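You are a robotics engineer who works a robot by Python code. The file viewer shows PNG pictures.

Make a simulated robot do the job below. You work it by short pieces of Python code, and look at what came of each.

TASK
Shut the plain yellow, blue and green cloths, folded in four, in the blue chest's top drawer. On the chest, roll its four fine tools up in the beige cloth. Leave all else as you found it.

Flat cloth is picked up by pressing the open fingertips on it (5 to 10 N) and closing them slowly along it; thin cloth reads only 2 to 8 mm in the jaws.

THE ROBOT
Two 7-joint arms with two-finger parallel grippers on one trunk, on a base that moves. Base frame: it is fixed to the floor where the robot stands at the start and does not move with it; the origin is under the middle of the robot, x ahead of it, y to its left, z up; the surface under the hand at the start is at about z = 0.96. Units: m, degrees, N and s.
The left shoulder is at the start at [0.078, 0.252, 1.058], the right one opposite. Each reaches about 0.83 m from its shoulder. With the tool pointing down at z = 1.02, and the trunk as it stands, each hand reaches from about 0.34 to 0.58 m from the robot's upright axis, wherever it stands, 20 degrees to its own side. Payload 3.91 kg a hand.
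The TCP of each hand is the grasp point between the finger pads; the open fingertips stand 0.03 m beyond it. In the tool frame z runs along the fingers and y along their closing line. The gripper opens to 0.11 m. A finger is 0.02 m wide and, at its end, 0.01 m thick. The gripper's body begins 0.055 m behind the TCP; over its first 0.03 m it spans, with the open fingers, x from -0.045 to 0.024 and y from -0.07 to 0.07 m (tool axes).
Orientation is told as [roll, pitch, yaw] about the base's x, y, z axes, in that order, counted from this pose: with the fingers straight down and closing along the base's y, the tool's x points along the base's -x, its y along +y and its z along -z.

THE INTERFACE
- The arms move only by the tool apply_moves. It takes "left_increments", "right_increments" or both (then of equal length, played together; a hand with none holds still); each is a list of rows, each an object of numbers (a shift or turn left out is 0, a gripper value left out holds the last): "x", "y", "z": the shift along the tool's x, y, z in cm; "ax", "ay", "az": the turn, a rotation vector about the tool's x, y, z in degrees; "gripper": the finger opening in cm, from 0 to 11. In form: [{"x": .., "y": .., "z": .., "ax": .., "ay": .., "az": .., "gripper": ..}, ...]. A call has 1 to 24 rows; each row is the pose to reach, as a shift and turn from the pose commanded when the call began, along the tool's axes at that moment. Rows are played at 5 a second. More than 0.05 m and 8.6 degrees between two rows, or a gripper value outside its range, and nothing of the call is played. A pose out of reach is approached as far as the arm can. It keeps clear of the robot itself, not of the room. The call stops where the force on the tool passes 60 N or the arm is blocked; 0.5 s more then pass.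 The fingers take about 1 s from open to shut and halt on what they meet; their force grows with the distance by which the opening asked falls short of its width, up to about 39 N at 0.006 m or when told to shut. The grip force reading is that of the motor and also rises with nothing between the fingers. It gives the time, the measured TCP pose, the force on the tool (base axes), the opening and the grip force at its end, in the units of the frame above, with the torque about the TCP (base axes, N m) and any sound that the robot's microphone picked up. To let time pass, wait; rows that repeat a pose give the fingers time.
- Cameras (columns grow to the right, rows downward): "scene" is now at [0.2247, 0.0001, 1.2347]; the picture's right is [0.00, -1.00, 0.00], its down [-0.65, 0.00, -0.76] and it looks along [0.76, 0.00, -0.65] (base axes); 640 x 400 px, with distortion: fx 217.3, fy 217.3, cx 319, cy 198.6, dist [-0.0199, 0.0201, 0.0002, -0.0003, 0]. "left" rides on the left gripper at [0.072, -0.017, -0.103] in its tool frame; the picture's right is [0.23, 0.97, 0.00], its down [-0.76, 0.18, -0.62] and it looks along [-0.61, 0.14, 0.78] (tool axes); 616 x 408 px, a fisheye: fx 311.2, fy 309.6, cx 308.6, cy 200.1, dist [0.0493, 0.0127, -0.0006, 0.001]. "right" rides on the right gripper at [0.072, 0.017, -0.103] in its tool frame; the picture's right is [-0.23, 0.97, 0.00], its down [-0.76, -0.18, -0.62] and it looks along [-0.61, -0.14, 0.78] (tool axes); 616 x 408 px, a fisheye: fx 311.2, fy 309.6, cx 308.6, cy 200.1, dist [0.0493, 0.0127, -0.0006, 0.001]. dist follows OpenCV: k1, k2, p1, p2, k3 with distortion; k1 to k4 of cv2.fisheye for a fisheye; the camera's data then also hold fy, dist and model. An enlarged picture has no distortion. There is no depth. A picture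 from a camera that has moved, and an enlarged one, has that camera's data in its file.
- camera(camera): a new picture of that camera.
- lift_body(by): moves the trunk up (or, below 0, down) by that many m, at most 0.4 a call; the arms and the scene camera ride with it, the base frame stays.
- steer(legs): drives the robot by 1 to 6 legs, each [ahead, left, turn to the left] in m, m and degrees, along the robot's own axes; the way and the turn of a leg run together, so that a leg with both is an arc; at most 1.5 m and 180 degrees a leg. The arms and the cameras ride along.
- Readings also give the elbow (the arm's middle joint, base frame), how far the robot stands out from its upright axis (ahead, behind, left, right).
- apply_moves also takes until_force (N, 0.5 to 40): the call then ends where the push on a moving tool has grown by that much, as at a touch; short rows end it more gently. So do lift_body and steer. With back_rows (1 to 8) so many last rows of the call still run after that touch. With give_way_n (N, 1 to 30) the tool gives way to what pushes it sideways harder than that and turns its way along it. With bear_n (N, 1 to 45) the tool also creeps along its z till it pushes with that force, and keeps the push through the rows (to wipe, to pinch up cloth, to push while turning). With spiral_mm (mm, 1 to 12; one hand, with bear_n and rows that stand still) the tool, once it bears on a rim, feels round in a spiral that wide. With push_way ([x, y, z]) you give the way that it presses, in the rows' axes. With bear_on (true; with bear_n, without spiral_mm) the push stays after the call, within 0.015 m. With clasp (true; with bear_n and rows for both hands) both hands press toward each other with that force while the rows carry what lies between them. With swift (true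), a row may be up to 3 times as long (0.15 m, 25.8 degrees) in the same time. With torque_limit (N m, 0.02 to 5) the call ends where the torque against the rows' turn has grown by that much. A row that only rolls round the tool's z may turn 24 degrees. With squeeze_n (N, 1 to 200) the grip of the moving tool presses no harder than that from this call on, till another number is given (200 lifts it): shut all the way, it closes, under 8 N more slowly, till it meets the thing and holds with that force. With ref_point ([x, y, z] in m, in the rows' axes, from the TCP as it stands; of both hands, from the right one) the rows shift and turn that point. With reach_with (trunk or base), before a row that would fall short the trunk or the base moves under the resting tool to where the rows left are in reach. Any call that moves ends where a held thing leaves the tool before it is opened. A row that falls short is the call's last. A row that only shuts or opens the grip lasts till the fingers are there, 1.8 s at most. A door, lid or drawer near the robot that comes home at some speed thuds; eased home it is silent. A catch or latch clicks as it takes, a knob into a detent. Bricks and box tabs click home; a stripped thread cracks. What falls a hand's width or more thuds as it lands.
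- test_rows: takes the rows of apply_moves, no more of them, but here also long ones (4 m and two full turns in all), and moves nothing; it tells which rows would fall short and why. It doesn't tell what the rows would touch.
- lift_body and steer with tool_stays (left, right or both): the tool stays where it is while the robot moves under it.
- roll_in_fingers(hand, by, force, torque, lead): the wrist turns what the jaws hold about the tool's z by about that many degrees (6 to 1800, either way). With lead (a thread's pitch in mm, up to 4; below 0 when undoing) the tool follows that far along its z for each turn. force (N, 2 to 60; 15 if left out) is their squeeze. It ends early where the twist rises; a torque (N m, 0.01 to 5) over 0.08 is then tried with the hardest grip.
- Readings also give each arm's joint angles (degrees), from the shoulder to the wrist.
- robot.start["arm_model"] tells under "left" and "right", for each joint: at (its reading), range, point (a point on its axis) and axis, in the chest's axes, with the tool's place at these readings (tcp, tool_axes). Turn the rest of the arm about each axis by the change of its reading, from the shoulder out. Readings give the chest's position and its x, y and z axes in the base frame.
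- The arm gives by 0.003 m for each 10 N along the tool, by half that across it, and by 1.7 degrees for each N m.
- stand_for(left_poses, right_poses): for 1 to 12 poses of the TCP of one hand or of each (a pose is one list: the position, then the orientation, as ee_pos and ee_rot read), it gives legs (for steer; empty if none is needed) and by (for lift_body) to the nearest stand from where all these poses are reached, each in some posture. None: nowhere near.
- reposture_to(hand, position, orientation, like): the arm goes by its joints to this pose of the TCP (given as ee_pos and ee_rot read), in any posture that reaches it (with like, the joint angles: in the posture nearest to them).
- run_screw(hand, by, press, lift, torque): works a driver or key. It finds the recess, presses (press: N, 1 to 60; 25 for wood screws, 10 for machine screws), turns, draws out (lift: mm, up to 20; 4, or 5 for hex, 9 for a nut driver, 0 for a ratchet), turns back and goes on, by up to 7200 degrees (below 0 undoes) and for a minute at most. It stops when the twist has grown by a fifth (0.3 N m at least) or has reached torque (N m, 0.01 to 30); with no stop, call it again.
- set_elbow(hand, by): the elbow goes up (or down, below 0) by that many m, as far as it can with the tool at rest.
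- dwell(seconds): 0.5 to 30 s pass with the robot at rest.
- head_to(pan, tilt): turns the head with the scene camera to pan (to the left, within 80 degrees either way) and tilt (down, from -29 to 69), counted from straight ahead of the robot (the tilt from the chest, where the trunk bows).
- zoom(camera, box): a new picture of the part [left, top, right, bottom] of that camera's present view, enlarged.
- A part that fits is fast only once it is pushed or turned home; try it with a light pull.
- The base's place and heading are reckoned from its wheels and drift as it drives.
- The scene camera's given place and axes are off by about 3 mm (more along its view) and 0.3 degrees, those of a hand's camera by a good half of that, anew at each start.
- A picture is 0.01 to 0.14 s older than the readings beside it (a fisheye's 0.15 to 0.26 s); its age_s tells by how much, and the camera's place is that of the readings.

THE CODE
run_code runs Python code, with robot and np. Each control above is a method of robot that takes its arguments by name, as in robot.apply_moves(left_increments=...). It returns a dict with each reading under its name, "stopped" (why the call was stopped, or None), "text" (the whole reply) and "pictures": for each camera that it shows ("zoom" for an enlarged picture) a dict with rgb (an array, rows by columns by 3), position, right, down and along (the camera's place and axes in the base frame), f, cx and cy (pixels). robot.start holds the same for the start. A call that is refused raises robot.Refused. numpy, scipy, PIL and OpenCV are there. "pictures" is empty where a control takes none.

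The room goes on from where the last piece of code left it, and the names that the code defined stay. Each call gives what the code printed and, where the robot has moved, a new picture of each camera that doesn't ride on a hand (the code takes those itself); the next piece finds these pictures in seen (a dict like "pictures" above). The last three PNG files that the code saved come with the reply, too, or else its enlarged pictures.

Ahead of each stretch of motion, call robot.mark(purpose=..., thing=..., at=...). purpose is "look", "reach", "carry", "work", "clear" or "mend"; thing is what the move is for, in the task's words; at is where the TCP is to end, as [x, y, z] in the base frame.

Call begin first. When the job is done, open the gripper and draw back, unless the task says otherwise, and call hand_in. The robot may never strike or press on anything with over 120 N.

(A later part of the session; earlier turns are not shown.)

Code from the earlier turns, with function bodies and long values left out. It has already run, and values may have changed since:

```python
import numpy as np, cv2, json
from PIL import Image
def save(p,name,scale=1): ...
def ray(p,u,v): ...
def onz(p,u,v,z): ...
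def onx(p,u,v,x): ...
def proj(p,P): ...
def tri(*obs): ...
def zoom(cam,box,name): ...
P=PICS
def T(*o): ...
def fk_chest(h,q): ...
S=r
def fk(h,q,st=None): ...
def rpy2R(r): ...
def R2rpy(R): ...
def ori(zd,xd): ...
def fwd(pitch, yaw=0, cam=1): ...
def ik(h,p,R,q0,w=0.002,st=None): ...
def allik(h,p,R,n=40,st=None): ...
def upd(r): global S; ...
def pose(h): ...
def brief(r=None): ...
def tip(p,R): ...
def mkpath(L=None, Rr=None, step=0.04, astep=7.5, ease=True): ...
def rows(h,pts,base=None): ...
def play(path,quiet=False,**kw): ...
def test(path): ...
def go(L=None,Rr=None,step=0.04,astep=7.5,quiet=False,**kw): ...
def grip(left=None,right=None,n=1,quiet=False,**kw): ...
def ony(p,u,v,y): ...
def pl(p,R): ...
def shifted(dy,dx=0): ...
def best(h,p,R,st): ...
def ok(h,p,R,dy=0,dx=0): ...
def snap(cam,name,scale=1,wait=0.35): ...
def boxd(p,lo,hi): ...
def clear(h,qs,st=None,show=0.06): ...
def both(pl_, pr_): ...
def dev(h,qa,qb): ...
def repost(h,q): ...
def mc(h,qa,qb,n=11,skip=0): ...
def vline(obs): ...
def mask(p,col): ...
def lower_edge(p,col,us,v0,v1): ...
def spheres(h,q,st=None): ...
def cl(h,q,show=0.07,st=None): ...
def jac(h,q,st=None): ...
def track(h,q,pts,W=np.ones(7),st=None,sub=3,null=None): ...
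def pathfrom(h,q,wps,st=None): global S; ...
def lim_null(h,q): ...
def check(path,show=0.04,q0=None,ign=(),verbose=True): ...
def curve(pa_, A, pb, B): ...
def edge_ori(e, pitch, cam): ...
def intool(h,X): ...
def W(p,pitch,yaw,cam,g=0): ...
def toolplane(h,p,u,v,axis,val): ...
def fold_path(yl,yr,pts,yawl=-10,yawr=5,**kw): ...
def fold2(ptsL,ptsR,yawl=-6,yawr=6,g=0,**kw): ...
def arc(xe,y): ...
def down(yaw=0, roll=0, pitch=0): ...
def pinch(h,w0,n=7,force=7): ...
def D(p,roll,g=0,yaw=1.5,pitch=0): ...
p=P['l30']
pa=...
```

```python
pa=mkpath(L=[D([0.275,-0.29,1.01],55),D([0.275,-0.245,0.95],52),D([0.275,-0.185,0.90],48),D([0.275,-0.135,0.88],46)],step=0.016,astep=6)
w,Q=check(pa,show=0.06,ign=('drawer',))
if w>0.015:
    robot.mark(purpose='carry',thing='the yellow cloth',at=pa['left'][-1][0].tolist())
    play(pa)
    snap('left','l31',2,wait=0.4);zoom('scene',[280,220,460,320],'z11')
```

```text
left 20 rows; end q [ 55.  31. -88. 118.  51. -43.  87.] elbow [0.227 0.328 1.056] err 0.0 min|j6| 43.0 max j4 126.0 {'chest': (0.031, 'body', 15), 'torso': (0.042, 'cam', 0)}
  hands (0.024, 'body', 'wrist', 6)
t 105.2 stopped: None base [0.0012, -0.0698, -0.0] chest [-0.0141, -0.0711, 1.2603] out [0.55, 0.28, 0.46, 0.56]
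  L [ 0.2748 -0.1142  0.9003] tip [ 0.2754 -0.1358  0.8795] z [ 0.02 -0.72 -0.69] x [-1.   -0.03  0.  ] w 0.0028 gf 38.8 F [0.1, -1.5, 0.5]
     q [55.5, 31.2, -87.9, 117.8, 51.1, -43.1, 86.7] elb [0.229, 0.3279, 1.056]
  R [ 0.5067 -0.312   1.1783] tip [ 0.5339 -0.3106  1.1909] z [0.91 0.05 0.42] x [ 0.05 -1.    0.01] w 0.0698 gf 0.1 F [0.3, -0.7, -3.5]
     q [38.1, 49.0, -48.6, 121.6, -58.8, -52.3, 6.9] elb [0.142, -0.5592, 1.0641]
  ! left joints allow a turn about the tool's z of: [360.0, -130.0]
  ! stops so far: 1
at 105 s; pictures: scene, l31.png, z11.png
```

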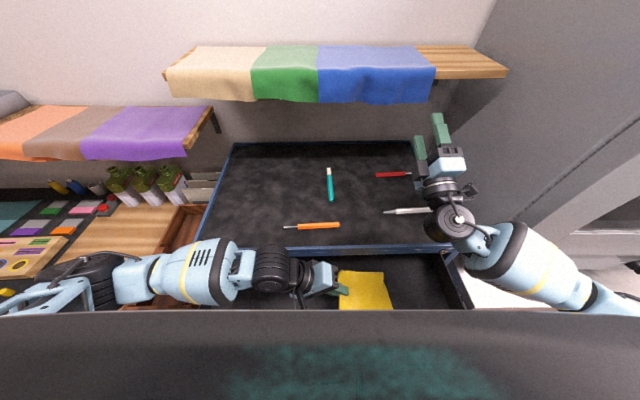

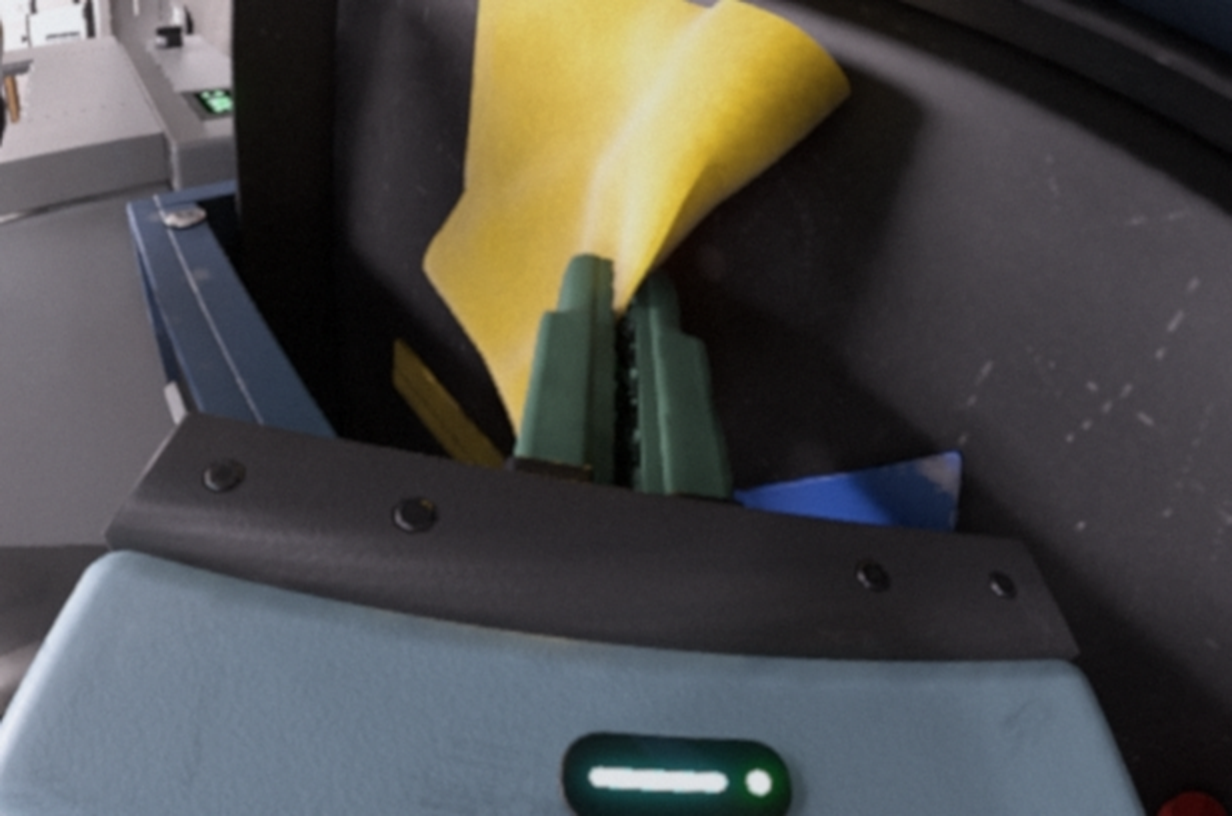

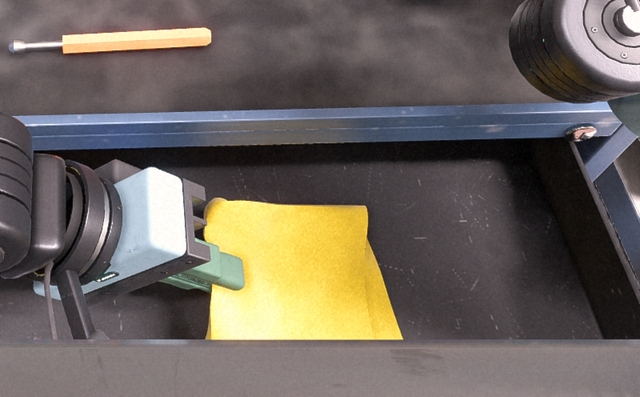

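```python
go(L=[D([0.275,-0.128,0.869],45)],step=0.008,quiet=True,until_force=4)
print(S['left_wrist_force'],S['stopped'])
robot.mark(purpose='clear',thing='the yellow cloth',at=[0.26,-0.06,1.0])
grip(left=1.6,quiet=True)
pa=mkpath(L=[D([0.275,-0.095,0.884],45,1.8),D([0.262,-0.085,0.95],45,3),D([0.255,-0.10,1.01],45,5)],step=0.02);w,Q=check(pa,ign=('drawer',))
play(pa)
snap('left','l32',2,wait=0.4);zoom('scene',[280,220,460,320],'z11')
```

```text
[0.0, -1.2, 0.6] None
left 10 rows; end q [ 67.  38. -80. 137.  61. -56.  98.] elbow [0.251 0.361 1.12 ] err 0.0 min|j6| 42.0 max j4 137.0 {'chest': (0.031, 'body', 1), 'torso': (0.033, 'cam', 9)}
t 109.2 stopped: None base [0.0012, -0.0698, -0.0] chest [-0.0143, -0.0711, 1.2605] out [0.55, 0.28, 0.5, 0.56]
  L [ 0.2531 -0.0797  1.0316] tip [ 0.2538 -0.1008  1.0103] z [ 0.02 -0.7  -0.71] x [-1.   -0.03 -0.  ] w 0.0505 gf 0.0 F [0.1, -1.3, 0.5]
     q [67.7, 37.3, -80.5, 137.5, 60.4, -56.4, 98.8] elb [0.2531, 0.359, 1.121]
  R [ 0.5067 -0.3119  1.1782] tip [ 0.5339 -0.3105  1.1908] z [0.91 0.05 0.42] x [ 0.05 -1.    0.01] w 0.0698 gf 0.2 F [0.1, -0.6, -3.3]
     q [38.1, 48.9, -48.6, 121.6, -58.9, -52.3, 6.9] elb [0.142, -0.5592, 1.0641]
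  ! left joints allow a turn about the tool's z of: [360.0, -110.0]
  ! stops so far: 1
at 109 s; pictures: scene, l32.png, z11.png
```

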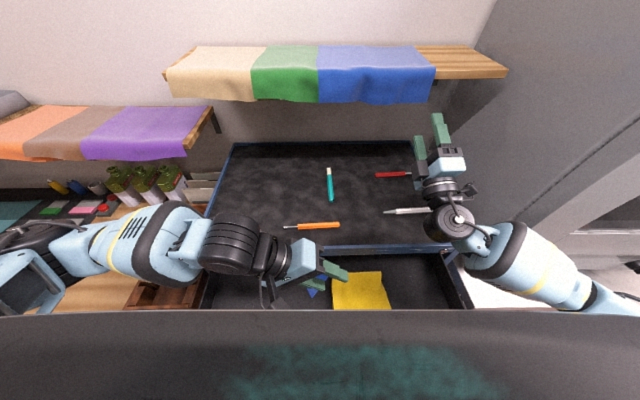

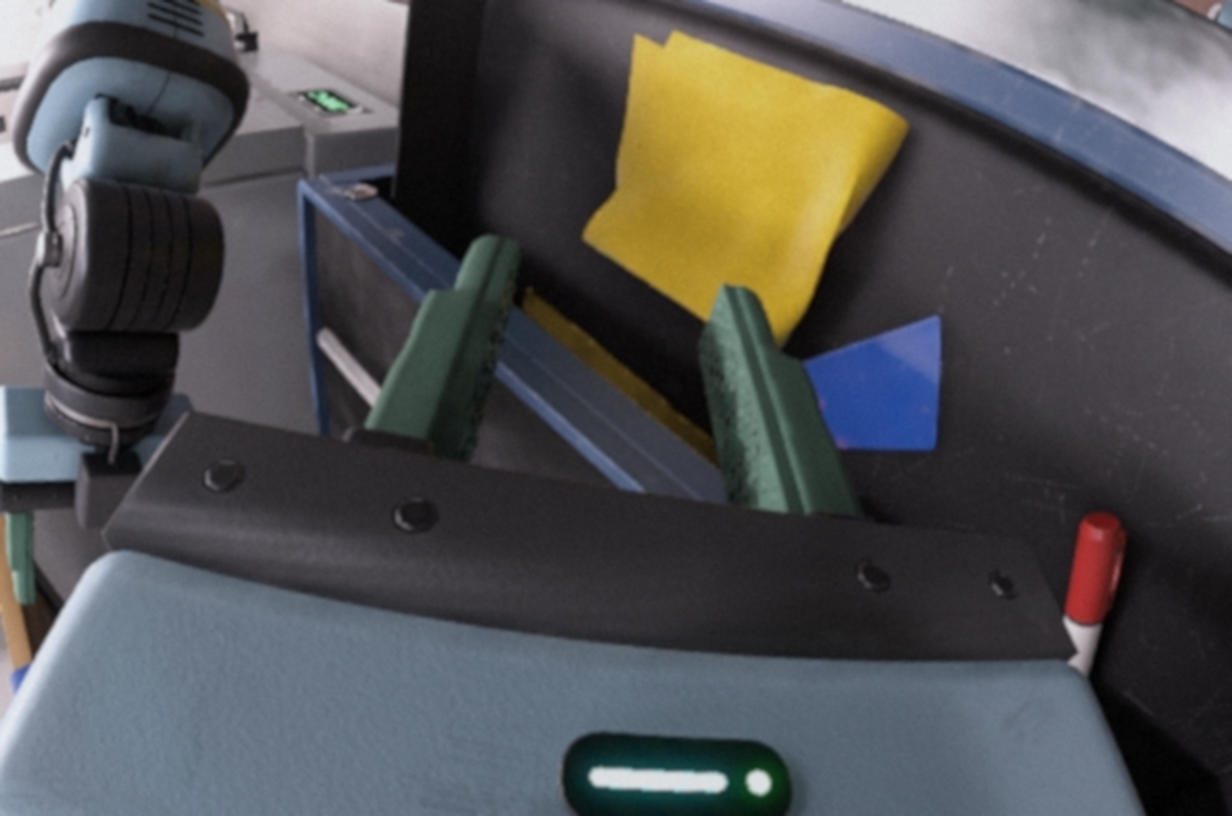

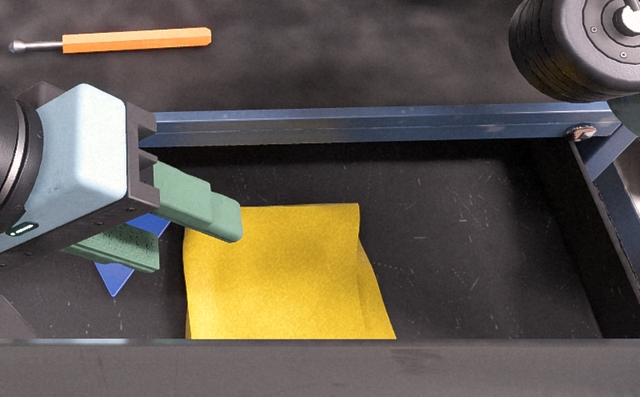

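```python
def ortho(p,z,xr,yr,name=None,res=0.0005,grid=0.05):
    xs=np.arange(xr[1],xr[0],-res);ys=np.arange(yr[1],yr[0],-res)
    X,Y=np.meshgrid(xs,ys,indexing='ij');uv=proj(p,np.stack([X.ravel(),Y.ravel(),np.full(X.size,z)],1)).astype(np.float32)
    im=cv2.remap(p['rgb'],uv[:,0].reshape(X.shape),uv[:,1].reshape(X.shape),cv2.INTER_CUBIC)
    for x in np.arange(np.ceil(xr[0]/grid)*grid,xr[1],grid):
        r=int((xr[1]-x)/res);im[r:r+1,::4]=255;cv2.putText(im,f'{x:.2f}',(2,r-2),0,0.4,(255,255,255),1)
    for y in np.arange(np.ceil(yr[0]/grid)*grid,yr[1],grid):
        c=int((yr[1]-y)/res);im[::4,c:c+1]=255;cv2.putText(im,f'{y:.2f}',(c+2,12),0,0.4,(255,255,255),1)
    if name: Image.fromarray(im).save(name+'.png')
    return im
a=ortho(P['l32'],0.856,(0.17,0.42),(-0.33,-0.04));b=ortho(P['z11'],0.856,(0.17,0.42),(-0.33,-0.04))
Image.fromarray(np.hstack([a,b])).save('o1.png')
print(T(('l32',584,237,2),('z11',359,203,1)))
zoom('left',[270,0,480,180],'z12')
```

```text
(array([ 0.3333, -0.2392,  0.8736]), [0.0046, 0.0046])
at 109 s; pictures: o1.png, z12.png
```

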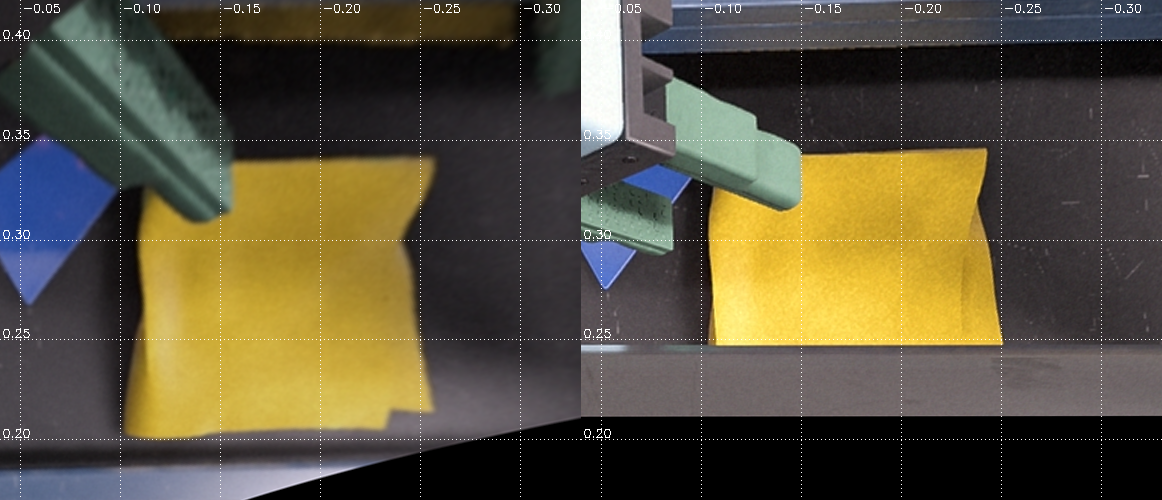

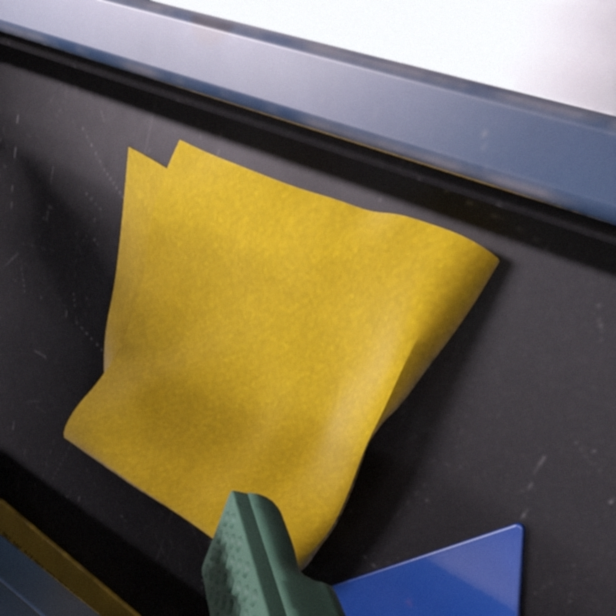

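```python
snap('right','r33',2,wait=0);z=zoom('scene',[240,35,450,120],'z13')
print('R corner',T(('r26',619,146,2),('s26',855,205,2)))
eb=lower_edge(z,'blue',range(240,570,6),150,320);print(eb[0],eb[-1])
print(curve(P['r33'],[(u/2,v/2) for u,v in [(621,150),(630,210),(645,270),(665,340),(682,385),(698,450)]],z,eb))
print('green R corner',onx(P['l17'],485/2,222/2,0.595),onx(P['l17'],485/2,222/2,0.605))
print([onx(z,u,v,0.595).round(3).tolist() for u,v in eb[::5]])
```

```text
R corner (array([ 0.5997, -0.3249,  1.2151]), [0.0012, 0.0012])
(240, np.float64(274.5)) (564, np.float64(272.5))
[[ 0.6023 -0.3218  1.215   0.0021]
 [ 0.5956 -0.3038  1.2152  0.0001]
 [ 0.5947 -0.2799  1.2149  0.0002]
 [ 0.5944 -0.2485  1.2141  0.0001]
 [ 0.5941 -0.2257  1.2112  0.    ]
 [ 0.5976 -0.1824  1.2127  0.0001]]
green R corner [ 0.595  -0.1536  1.2055] [ 0.605  -0.1622  1.2122]
[[0.595, -0.07, 1.215], [0.595, -0.093, 1.215], [0.595, -0.116, 1.215], [0.595, -0.138, 1.216], [0.595, -0.161, 1.219], [0.595, -0.185, 1.213], [0.595, -0.208, 1.21], [0.595, -0.231, 1.21], [0.595, -0.253, 1.215], [0.595, -0.276, 1.215], [0.595, -0.299, 1.215]]
at 109 s; pictures: r33.png, z13.png
```

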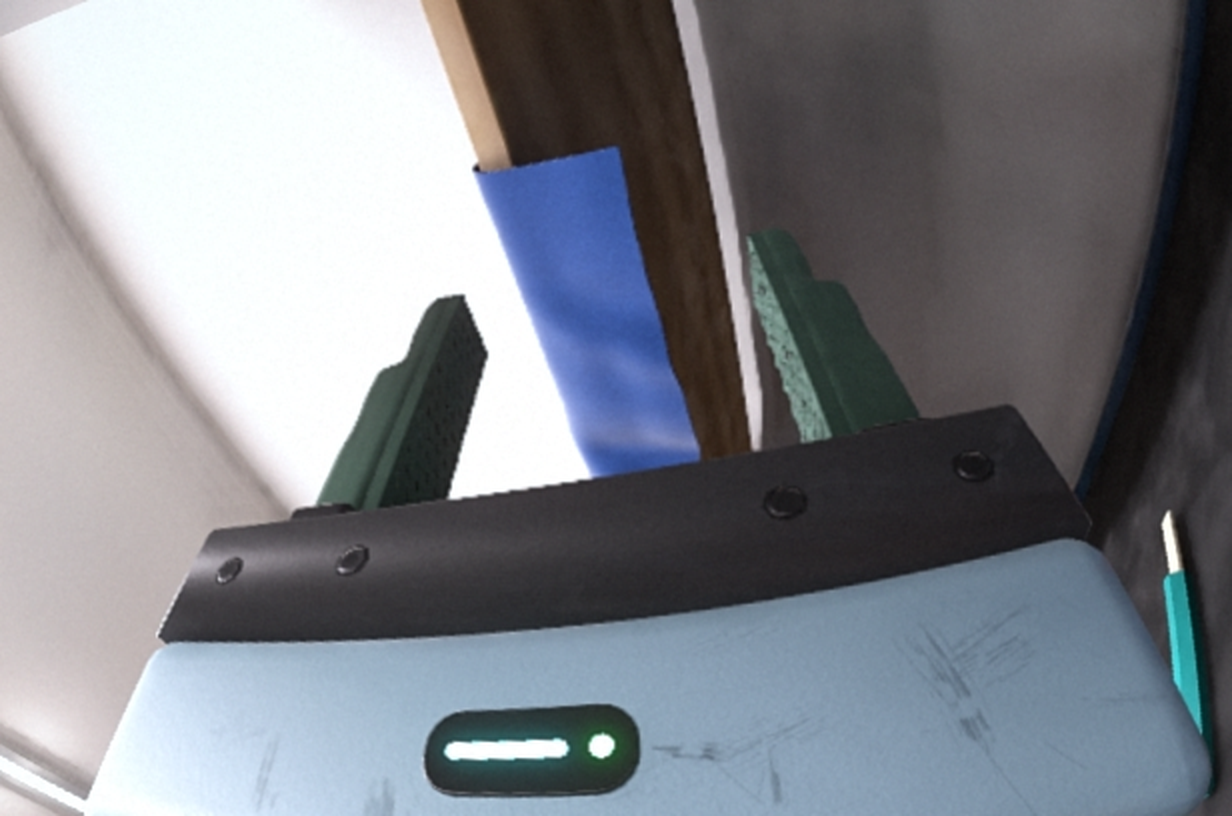

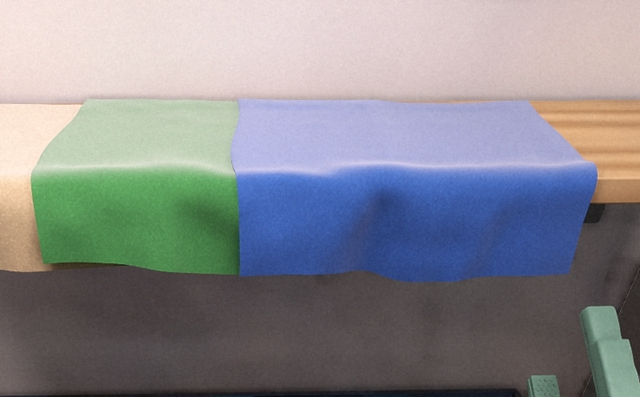

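```python
def flap_wps(x,y,z,yaw,cam,g=7,pitch=38):
    R=fwd(pitch,yaw,cam);t=tip([x,y,z-0.008],R)
    return [(t-0.06*R[:,2],R,g),(t,R,g)]
pl_=mkpath(L=[(tip([0.37,-0.13,1.09],ori([0.55,-0.8,-0.25],[-0.6,0,0.8])),ori([0.55,-0.8,-0.25],[-0.6,0,0.8]),6),W([0.48,-0.16,1.15],15,-30,1,7)]+flap_wps(0.594,-0.207,1.237,-12,1),step=0.03)
w,Q=check(pl_)
pl_=mkpath(L=[W([0.38,-0.13,1.10],-20,-50,1,6),W([0.48,-0.16,1.15],15,-30,1,7)]+flap_wps(0.594,-0.207,1.237,-12,1),step=0.03)
w,Q=check(pl_)
pr_=mkpath(Rr=flap_wps(0.599,-0.304,1.241,3,-1),step=0.03)
pa=both(pl_,pr_);w,Q=check(pa);test(pa)
```

```text
left 35 rows; end q [ 59. -11. -62.  65.  89.  53. 170.] elbow [0.264 0.091 1.065] err 0.1132 min|j6| 13.0 max j4 137.0 {'chest': (-0.012, 'body', 28), 'drawer': (-0.038, 'fore', 17), 'torso': (-0.045, 'fore', 20)}
  hands (0.028, 'body', 'body', 32)
left 34 rows; end q [  88.   -9. -108.   65.  -47.  -82.   31.] elbow [0.324 0.103 1.194] err 0.0059 min|j6| 55.0 max j4 142.0 {'torso': (0.021, 'cam', 3)}
left 34 rows; end q [  88.   -9. -108.   65.  -47.  -82.   31.] elbow [0.324 0.103 1.194] err 0.0059 min|j6| 55.0 max j4 142.0 {'torso': (0.021, 'cam', 3)}
right 34 rows; end q [ 47.  39. -49. 102. -79. -47.  25.] elbow [ 0.195 -0.514  1.06 ] err 0.0 min|j6| 47.0 max j4 121.0 {'oven': (0.029, 'fore', 33), 'chest': (0.028, 'fore', 19)}
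  hands (0.021, 'body', 'body', 33)
34 rows: every row is in reach
at 109 s; pictures: scene
```

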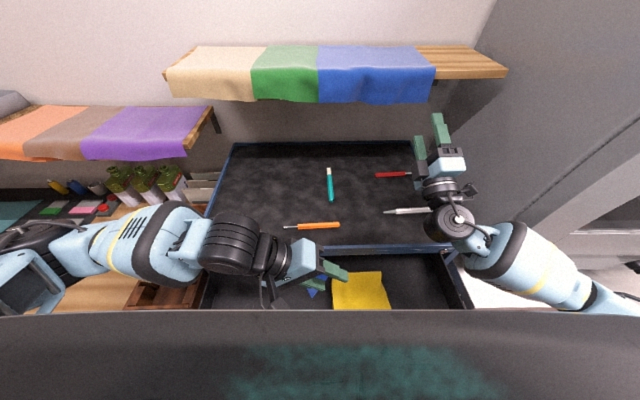

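```python
wl=flap_wps(0.594,-0.207,1.237,-12,1);wr=flap_wps(0.599,-0.304,1.241,2,-1)
pl_=mkpath(L=[W([0.38,-0.12,1.10],-20,-50,1,6),W([0.48,-0.16,1.15],15,-30,1,7),wl[0]],step=0.04,astep=8)
pr_=mkpath(Rr=[wr[0]])
pa=both(pl_,pr_);w,Q=check(pa)
if w>0.015:
    robot.mark(purpose='reach',thing='the blue cloth',at=wl[1][0].tolist())
    play(pa)
    snap('left','l34',2);snap('right','r34',2,wait=0);z=zoom('scene',[280,35,470,135],'z13')
```

```text
left 30 rows; end q [  84.   -6. -110.   75.  -50.  -90.   27.] elbow [0.322 0.12  1.17 ] err 0.0094 min|j6| 57.0 max j4 142.0 {'chest': (0.039, 'wrist', 29), 'torso': (0.021, 'cam', 3)}
right 30 rows; end q [ 40.  42. -50. 109. -83. -53.  24.] elbow [ 0.16  -0.529  1.045] err 0.0 min|j6| 52.0 max j4 121.0 {'chest': (0.027, 'fore', 29)}
  hands (0.031, 'body', 'body', 29)
t 116.2 stopped: None base [0.0012, -0.0698, -0.0] chest [-0.014, -0.0709, 1.2603] out [0.58, 0.28, 0.31, 0.54]
  L [ 0.5237 -0.1916  1.1734] tip [ 0.5468 -0.1965  1.1919] z [ 0.77 -0.16  0.62] x [0.21 0.98 0.  ] w 0.0694 gf 0.1 F [1.6, -3.7, 1.1]
     q [83.7, -5.2, -109.1, 75.5, -51.1, -89.7, 26.3] elb [0.322, 0.1222, 1.1681]
  R [ 0.528  -0.3059  1.1777] tip [ 0.5516 -0.305   1.1962] z [0.79 0.03 0.62] x [ 0.04 -1.    0.  ] w 0.0698 gf 0.0 F [-0.2, -0.2, -4.3]
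     q [39.3, 42.0, -49.5, 108.9, -82.9, -52.7, 24.0] elb [0.16, -0.529, 1.044]
  ! left joints allow a turn about the tool's z of: [150.0, -150.0]
  ! right joints allow a turn about the tool's z of: [140.0, -200.0]
  ! stops so far: 1
at 116 s; pictures: scene, l34.png, r34.png, z13.png
```

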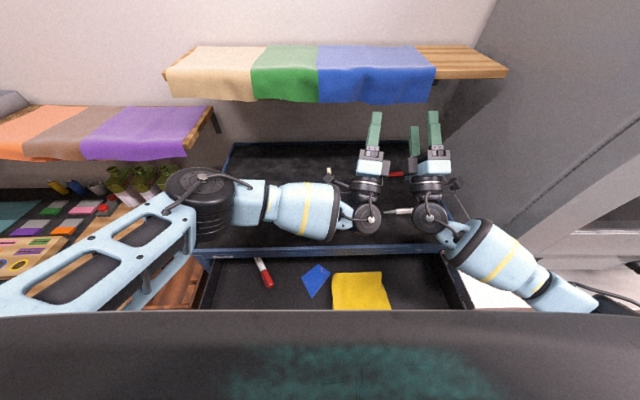

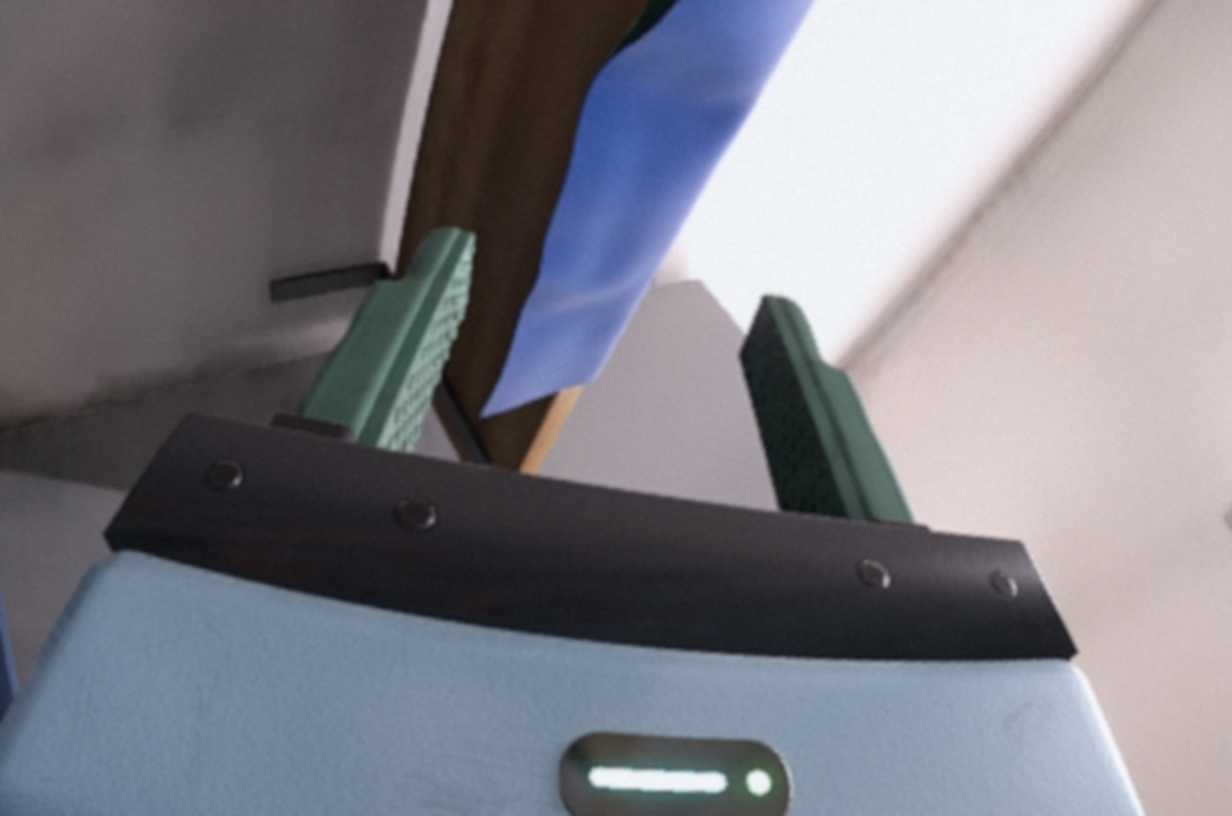

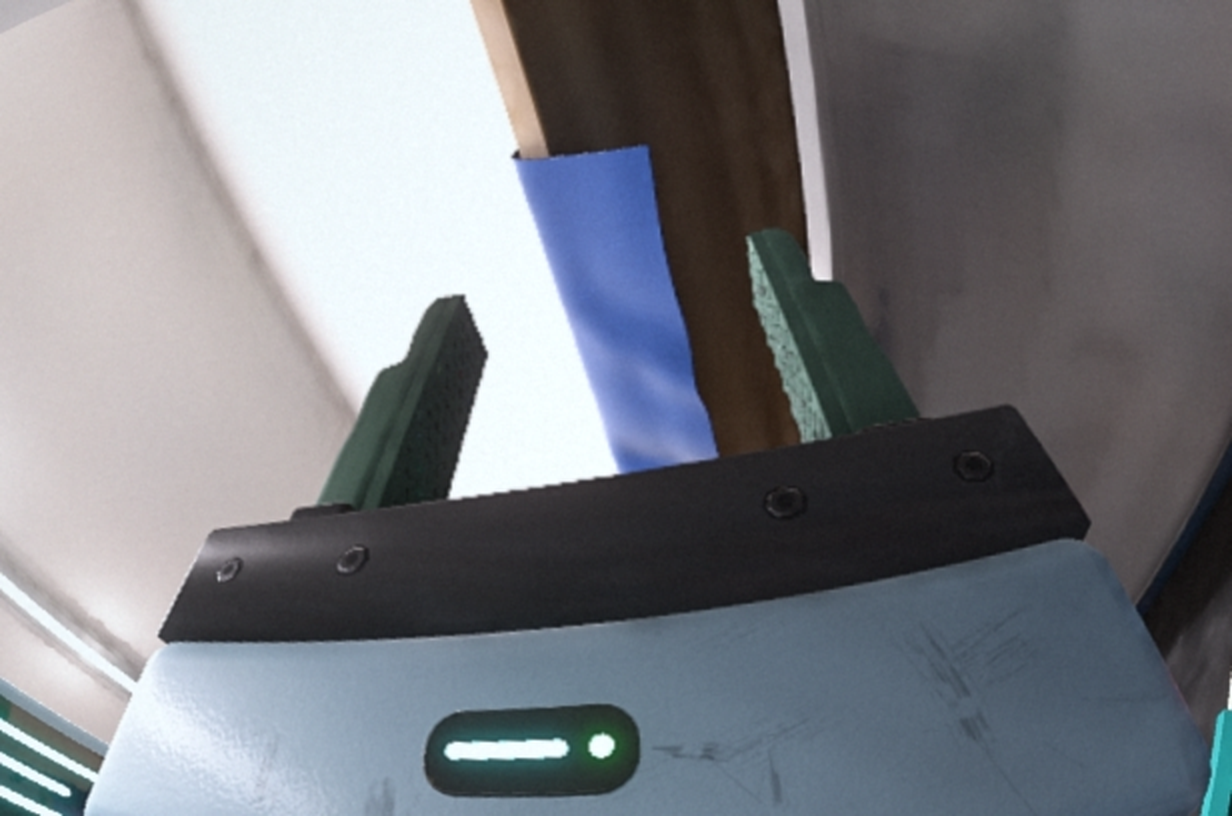

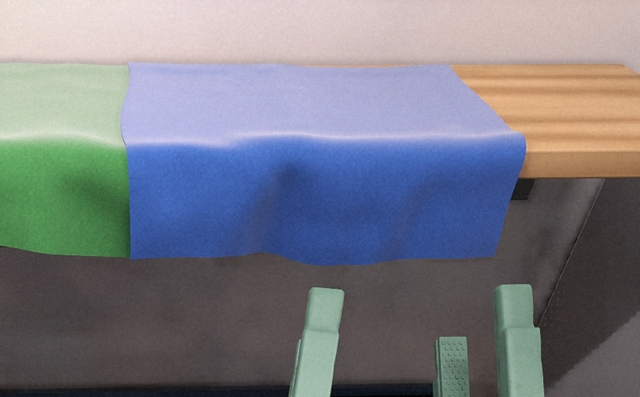

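```python
eb=lower_edge(z,'blue',range(135,495,6),170,275)
print(curve(P['l34'],[(u/2,v/2) for u,v in [(612,57),(590,90),(575,135),(558,195),(540,270)]],z,eb))
print('corner',T(('l34',480,416,2),('r34',649,145,2)),T(('z13',495,257,1),('r34',649,145,2)))
print('green end',onx(P['l34'],612/2,57/2,0.598))
pa=mkpath([wl[1]],[wr[1]],step=0.02);w,Q=check(pa)
play(pa,quiet=True)
snap('left','l35',1);snap('right','r35',1,wait=0)
Image.fromarray(np.hstack([P['l35']['rgb'],P['r35']['rgb']])).save('lr.png')
```

```text
[[ 0.6058 -0.1592  1.2145  0.0001]
 [ 0.6076 -0.1711  1.2127  0.0002]
 [ 0.6033 -0.1848  1.2097  0.0002]
 [ 0.5996 -0.2043  1.2083  0.0001]
 [ 0.5971 -0.2337  1.2097  0.0001]]
corner (array([ 0.6024, -0.3255,  1.2125]), [0.0033, 0.0033]) (array([ 0.6001, -0.3246,  1.214 ]), [0.0012, 0.0012])
green end [ 0.598  -0.1563  1.2078]
left 5 rows; end q [  87.   -8. -106.   65.  -48.  -82.   30.] elbow [0.324 0.105 1.188] err 0.0 min|j6| 82.0 max j4 74.0 {}
right 5 rows; end q [ 47.  38. -48. 102. -79. -47.  23.] elbow [ 0.195 -0.511  1.057] err 0.0 min|j6| 47.0 max j4 108.0 {'oven': (0.032, 'fore', 4), 'chest': (0.029, 'fore', 0)}
  hands (0.02, 'body', 'body', 4)
at 118 s; pictures: scene, l35.png, r35.png, lr.png
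```

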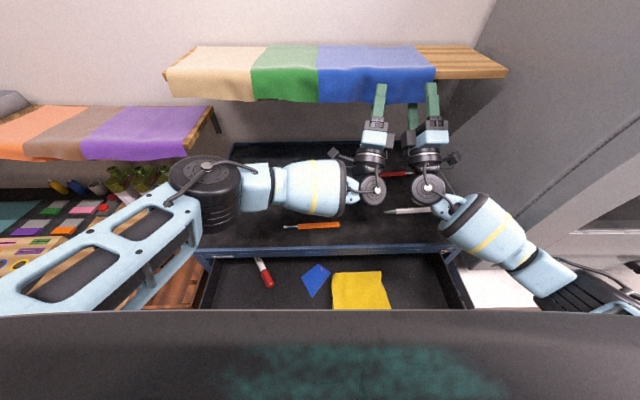

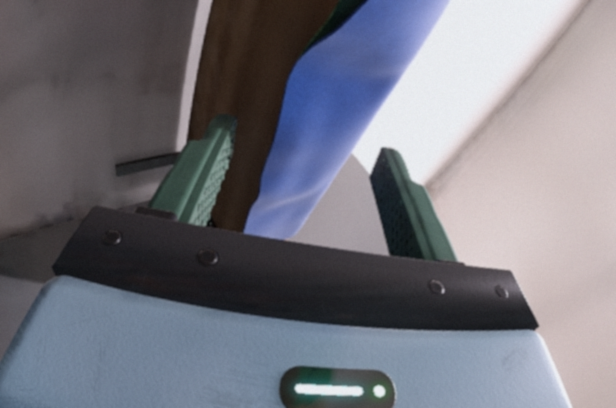

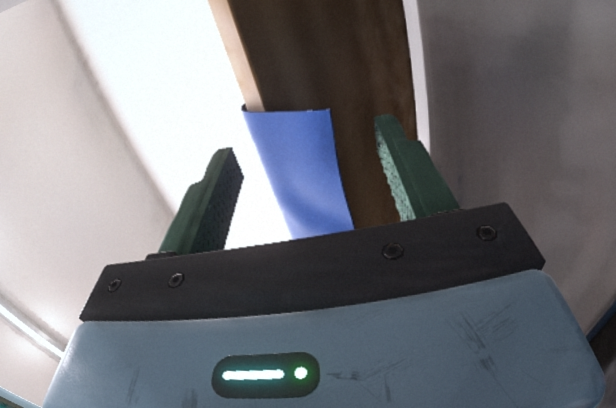

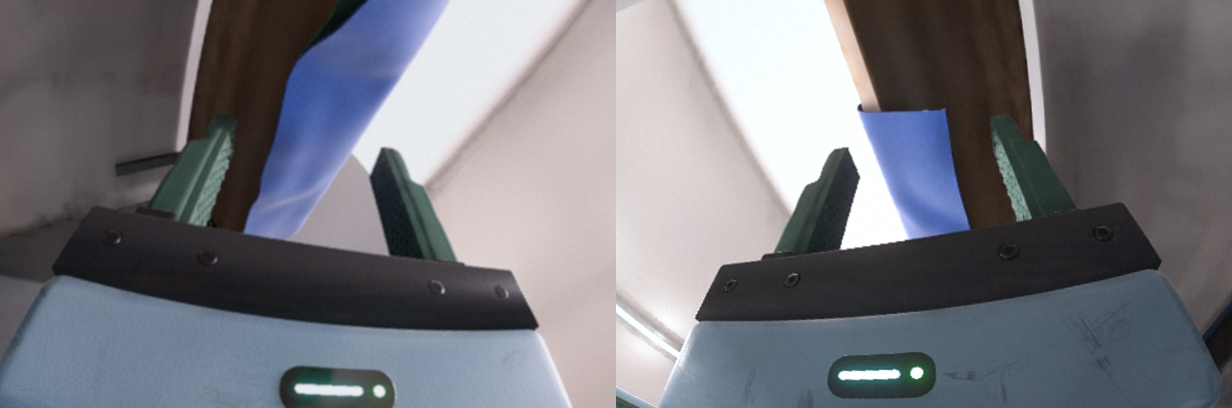

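```python
go([W([0.601,-0.207,1.236],38,-12,1,3),W([0.601,-0.207,1.237],38,-12,1,1.5)],[W([0.600,-0.304,1.241],38,2,-1,3),W([0.600,-0.304,1.242],38,2,-1,1.5)],step=0.004,quiet=True)
grip(left=0,right=0)
def lr(name,wait=0.35):
    a=snap('left','l'+name,1,wait);b=snap('right','r'+name,1,0)
    import os;os.remove('l'+name+'.png');os.remove('r'+name+'.png')
    Image.fromarray(np.vstack([a['rgb'],b['rgb']])).resize((924,1224),Image.LANCZOS).save('lr'+name+'.png')
lr('36');z=zoom('scene',[280,35,470,135],'z13')
pa=mkpath([W([0.53,-0.195,1.26],15,-12,1),W([0.485,-0.15,1.275],-5,-12,1),W([0.48,-0.08,1.275],-12,-10,1)],
          [W([0.53,-0.292,1.262],15,2,-1),W([0.485,-0.247,1.275],-5,2,-1),W([0.48,-0.177,1.275],-12,4,-1)],step=0.018,astep=5)
w,Q=check(pa);test(pa)
```

```text
t 119.7 stopped: None base [0.0012, -0.0698, -0.0] chest [-0.0146, -0.071, 1.2607] out [0.61, 0.28, 0.32, 0.52]
  L [ 0.5779 -0.2018  1.2189] tip [ 0.601  -0.2067  1.2374] z [ 0.77 -0.16  0.62] x [ 0.21  0.98 -0.  ] w 0.0019 gf 38.7 F [1.7, -3.7, 1.1]
     q [87.6, -8.5, -105.8, 64.1, -47.8, -80.4, 30.9] elb [0.324, 0.103, 1.193]
  R [ 0.5764 -0.3048  1.2231] tip [ 0.6001 -0.3039  1.2415] z [0.79 0.03 0.61] x [ 0.03 -1.    0.  ] w 0.0019 gf 38.9 F [-0.5, -0.1, -3.5]
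     q [47.3, 38.0, -47.4, 102.4, -77.4, -46.5, 21.6] elb [0.1969, -0.511, 1.059]
  ! left joints allow a turn about the tool's z of: [140.0, -150.0]
  ! right joints allow a turn about the tool's z of: [150.0, -200.0]
  ! stops so far: 1
left 14 rows; end q [  95.   17.  -75.  125.   16. -100.  -11.] elbow [0.332 0.251 1.25 ] err 0.0 min|j6| 81.0 max j4 125.0 {}
right 14 rows; end q [  73.   25.  -51.  136.    7. -105.  -33.] elbow [ 0.295 -0.443  1.144] err 0.0 min|j6| 46.0 max j4 141.0 {'oven': (0.018, 'upper', 11)}
  hands (0.021, 'body', 'body', 0)
14 rows: every row is in reach
at 120 s; pictures: scene, lr36.png, z13.png
```

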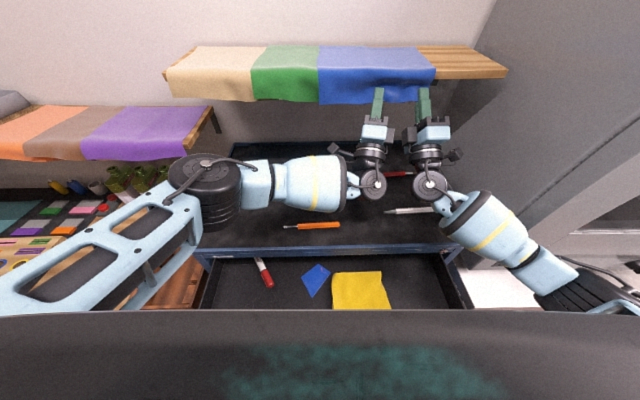

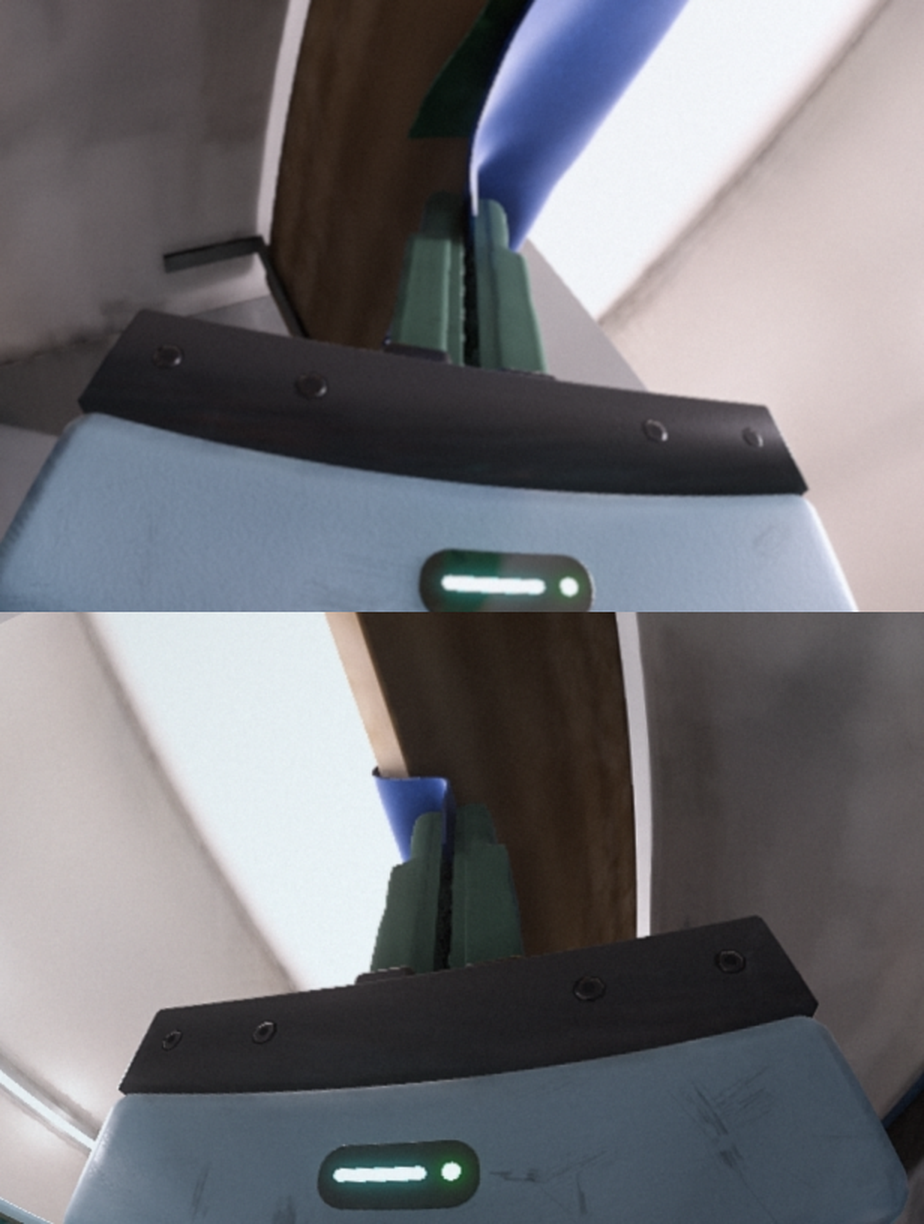

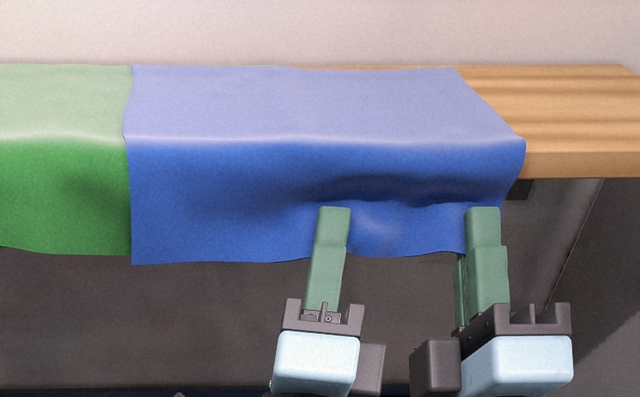

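```python
robot.mark(purpose='work',thing='the blue cloth',at=[0.54,-0.2,1.235])
go([W([0.560,-0.207,1.25],30,-12,1)],[W([0.560,-0.304,1.254],30,2,-1)],step=0.012,quiet=True)
snap('left','l37',2);snap('right','r37',2,wait=0);z=zoom('scene',[280,35,470,135],'z13')
```

```text
at 121 s; pictures: scene, l37.png, r37.png, z13.png
```

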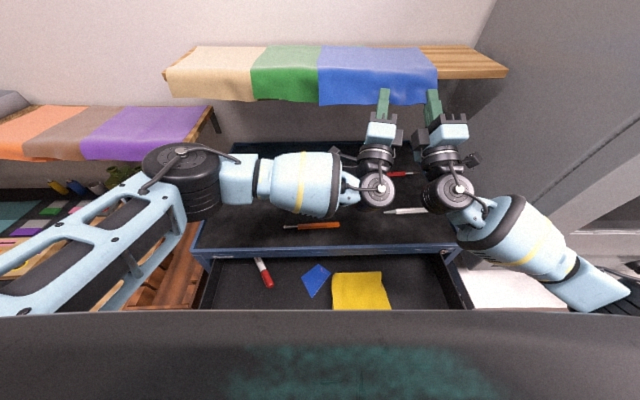

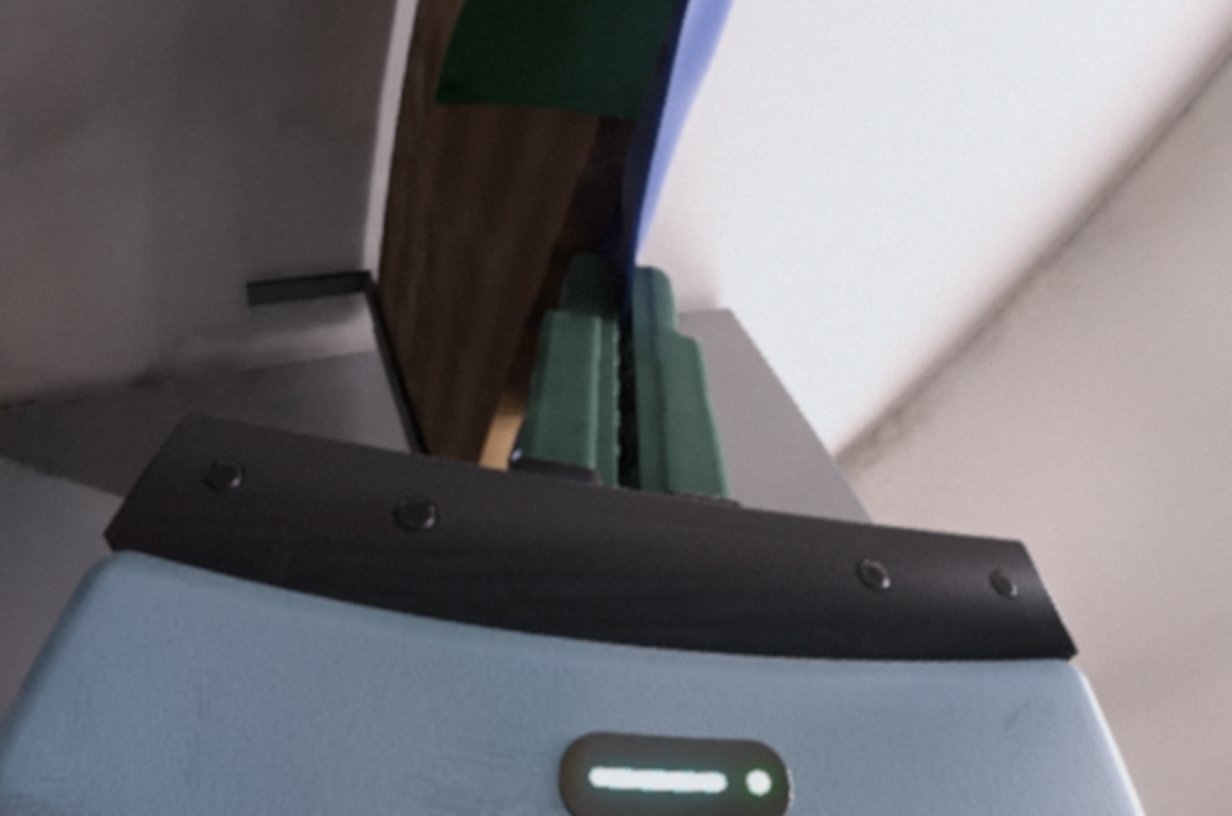

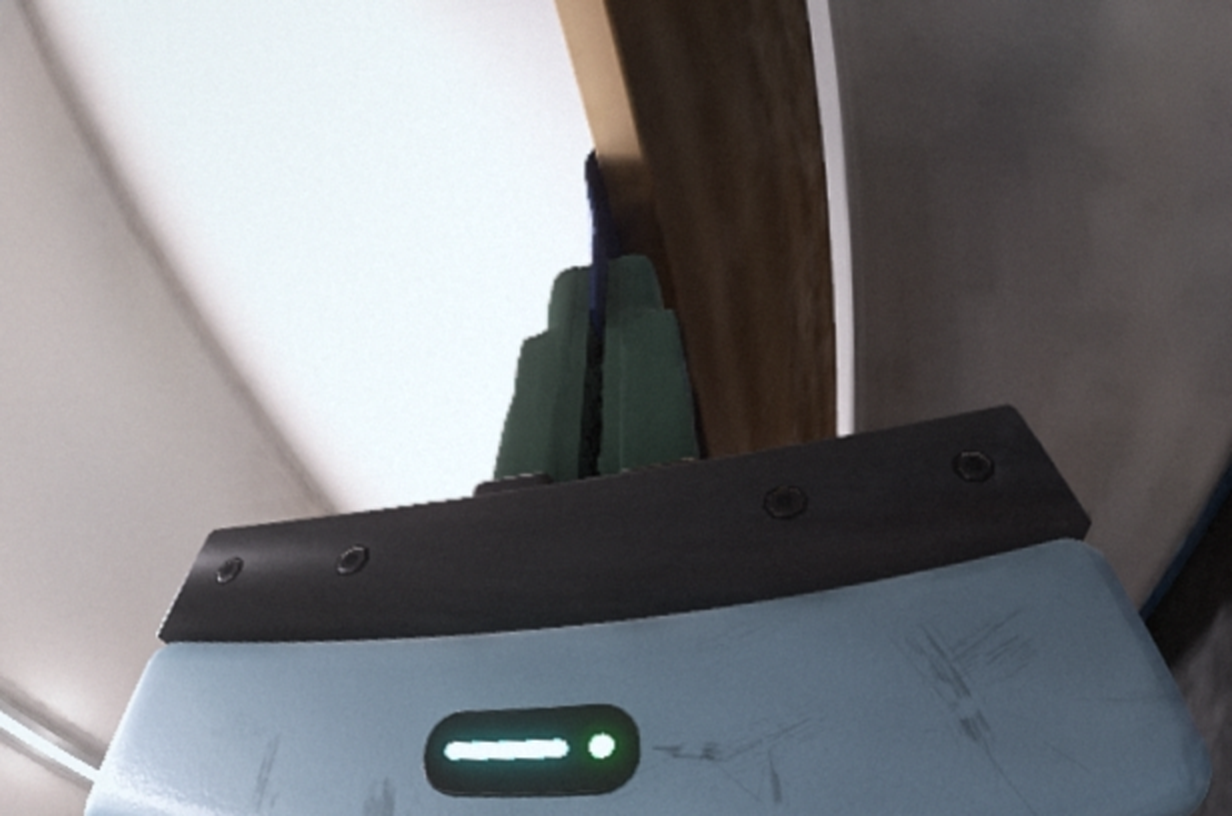

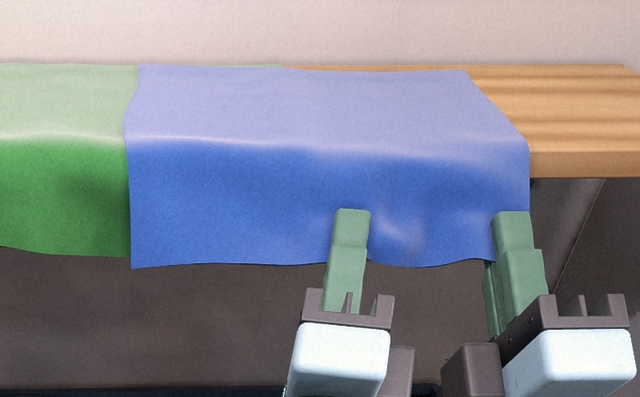

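```python
robot.mark(purpose='work',thing='the blue cloth',at=[0.535,-0.095,1.235])
grip(left=0,squeeze_n=1,quiet=True)
pa=mkpath([W([0.560,-0.115,1.252],30,-7,1)],step=0.008);w,Q=check(pa)
play(pa,until_force=9)
snap('left','l38',2);z=zoom('scene',[280,35,470,135],'z13')
```

```text
left 13 rows; end q [  91.    9. -103.   97.  -39.  -90.   15.] elbow [0.336 0.206 1.214] err 0.0 min|j6| 84.0 max j4 97.0 {}
  hands (0.027, 'body', 'body', 0)
t 126.1 stopped: None base [0.0012, -0.0698, -0.0] chest [-0.014, -0.0708, 1.2604] out [0.56, 0.28, 0.33, 0.55]
  L [ 0.5332 -0.1145  1.237 ] tip [ 0.5589 -0.1178  1.252 ] z [ 0.86 -0.11  0.5 ] x [0.13 0.99 0.  ] w 0.0022 gf 3.6 F [1.4, -9.6, 0.9]
     q [91.5, 9.1, -102.9, 96.7, -39.0, -89.5, 15.3] elb [0.3361, 0.2049, 1.215]
  R [ 0.5339 -0.3021  1.2385] tip [ 0.5598 -0.3009  1.2535] z [0.86 0.04 0.5 ] x [ 0.04 -1.    0.01] w 0.0019 gf 39.1 F [0.1, 5.5, -3.3]
     q [45.8, 44.5, -46.7, 118.0, -56.3, -49.7, 3.2] elb [0.1779, -0.5409, 1.0711]
  ! left joints allow a turn about the tool's z of: [180.0, -190.0]
  ! stops so far: 1
at 126 s; pictures: scene, l38.png, z13.png
```

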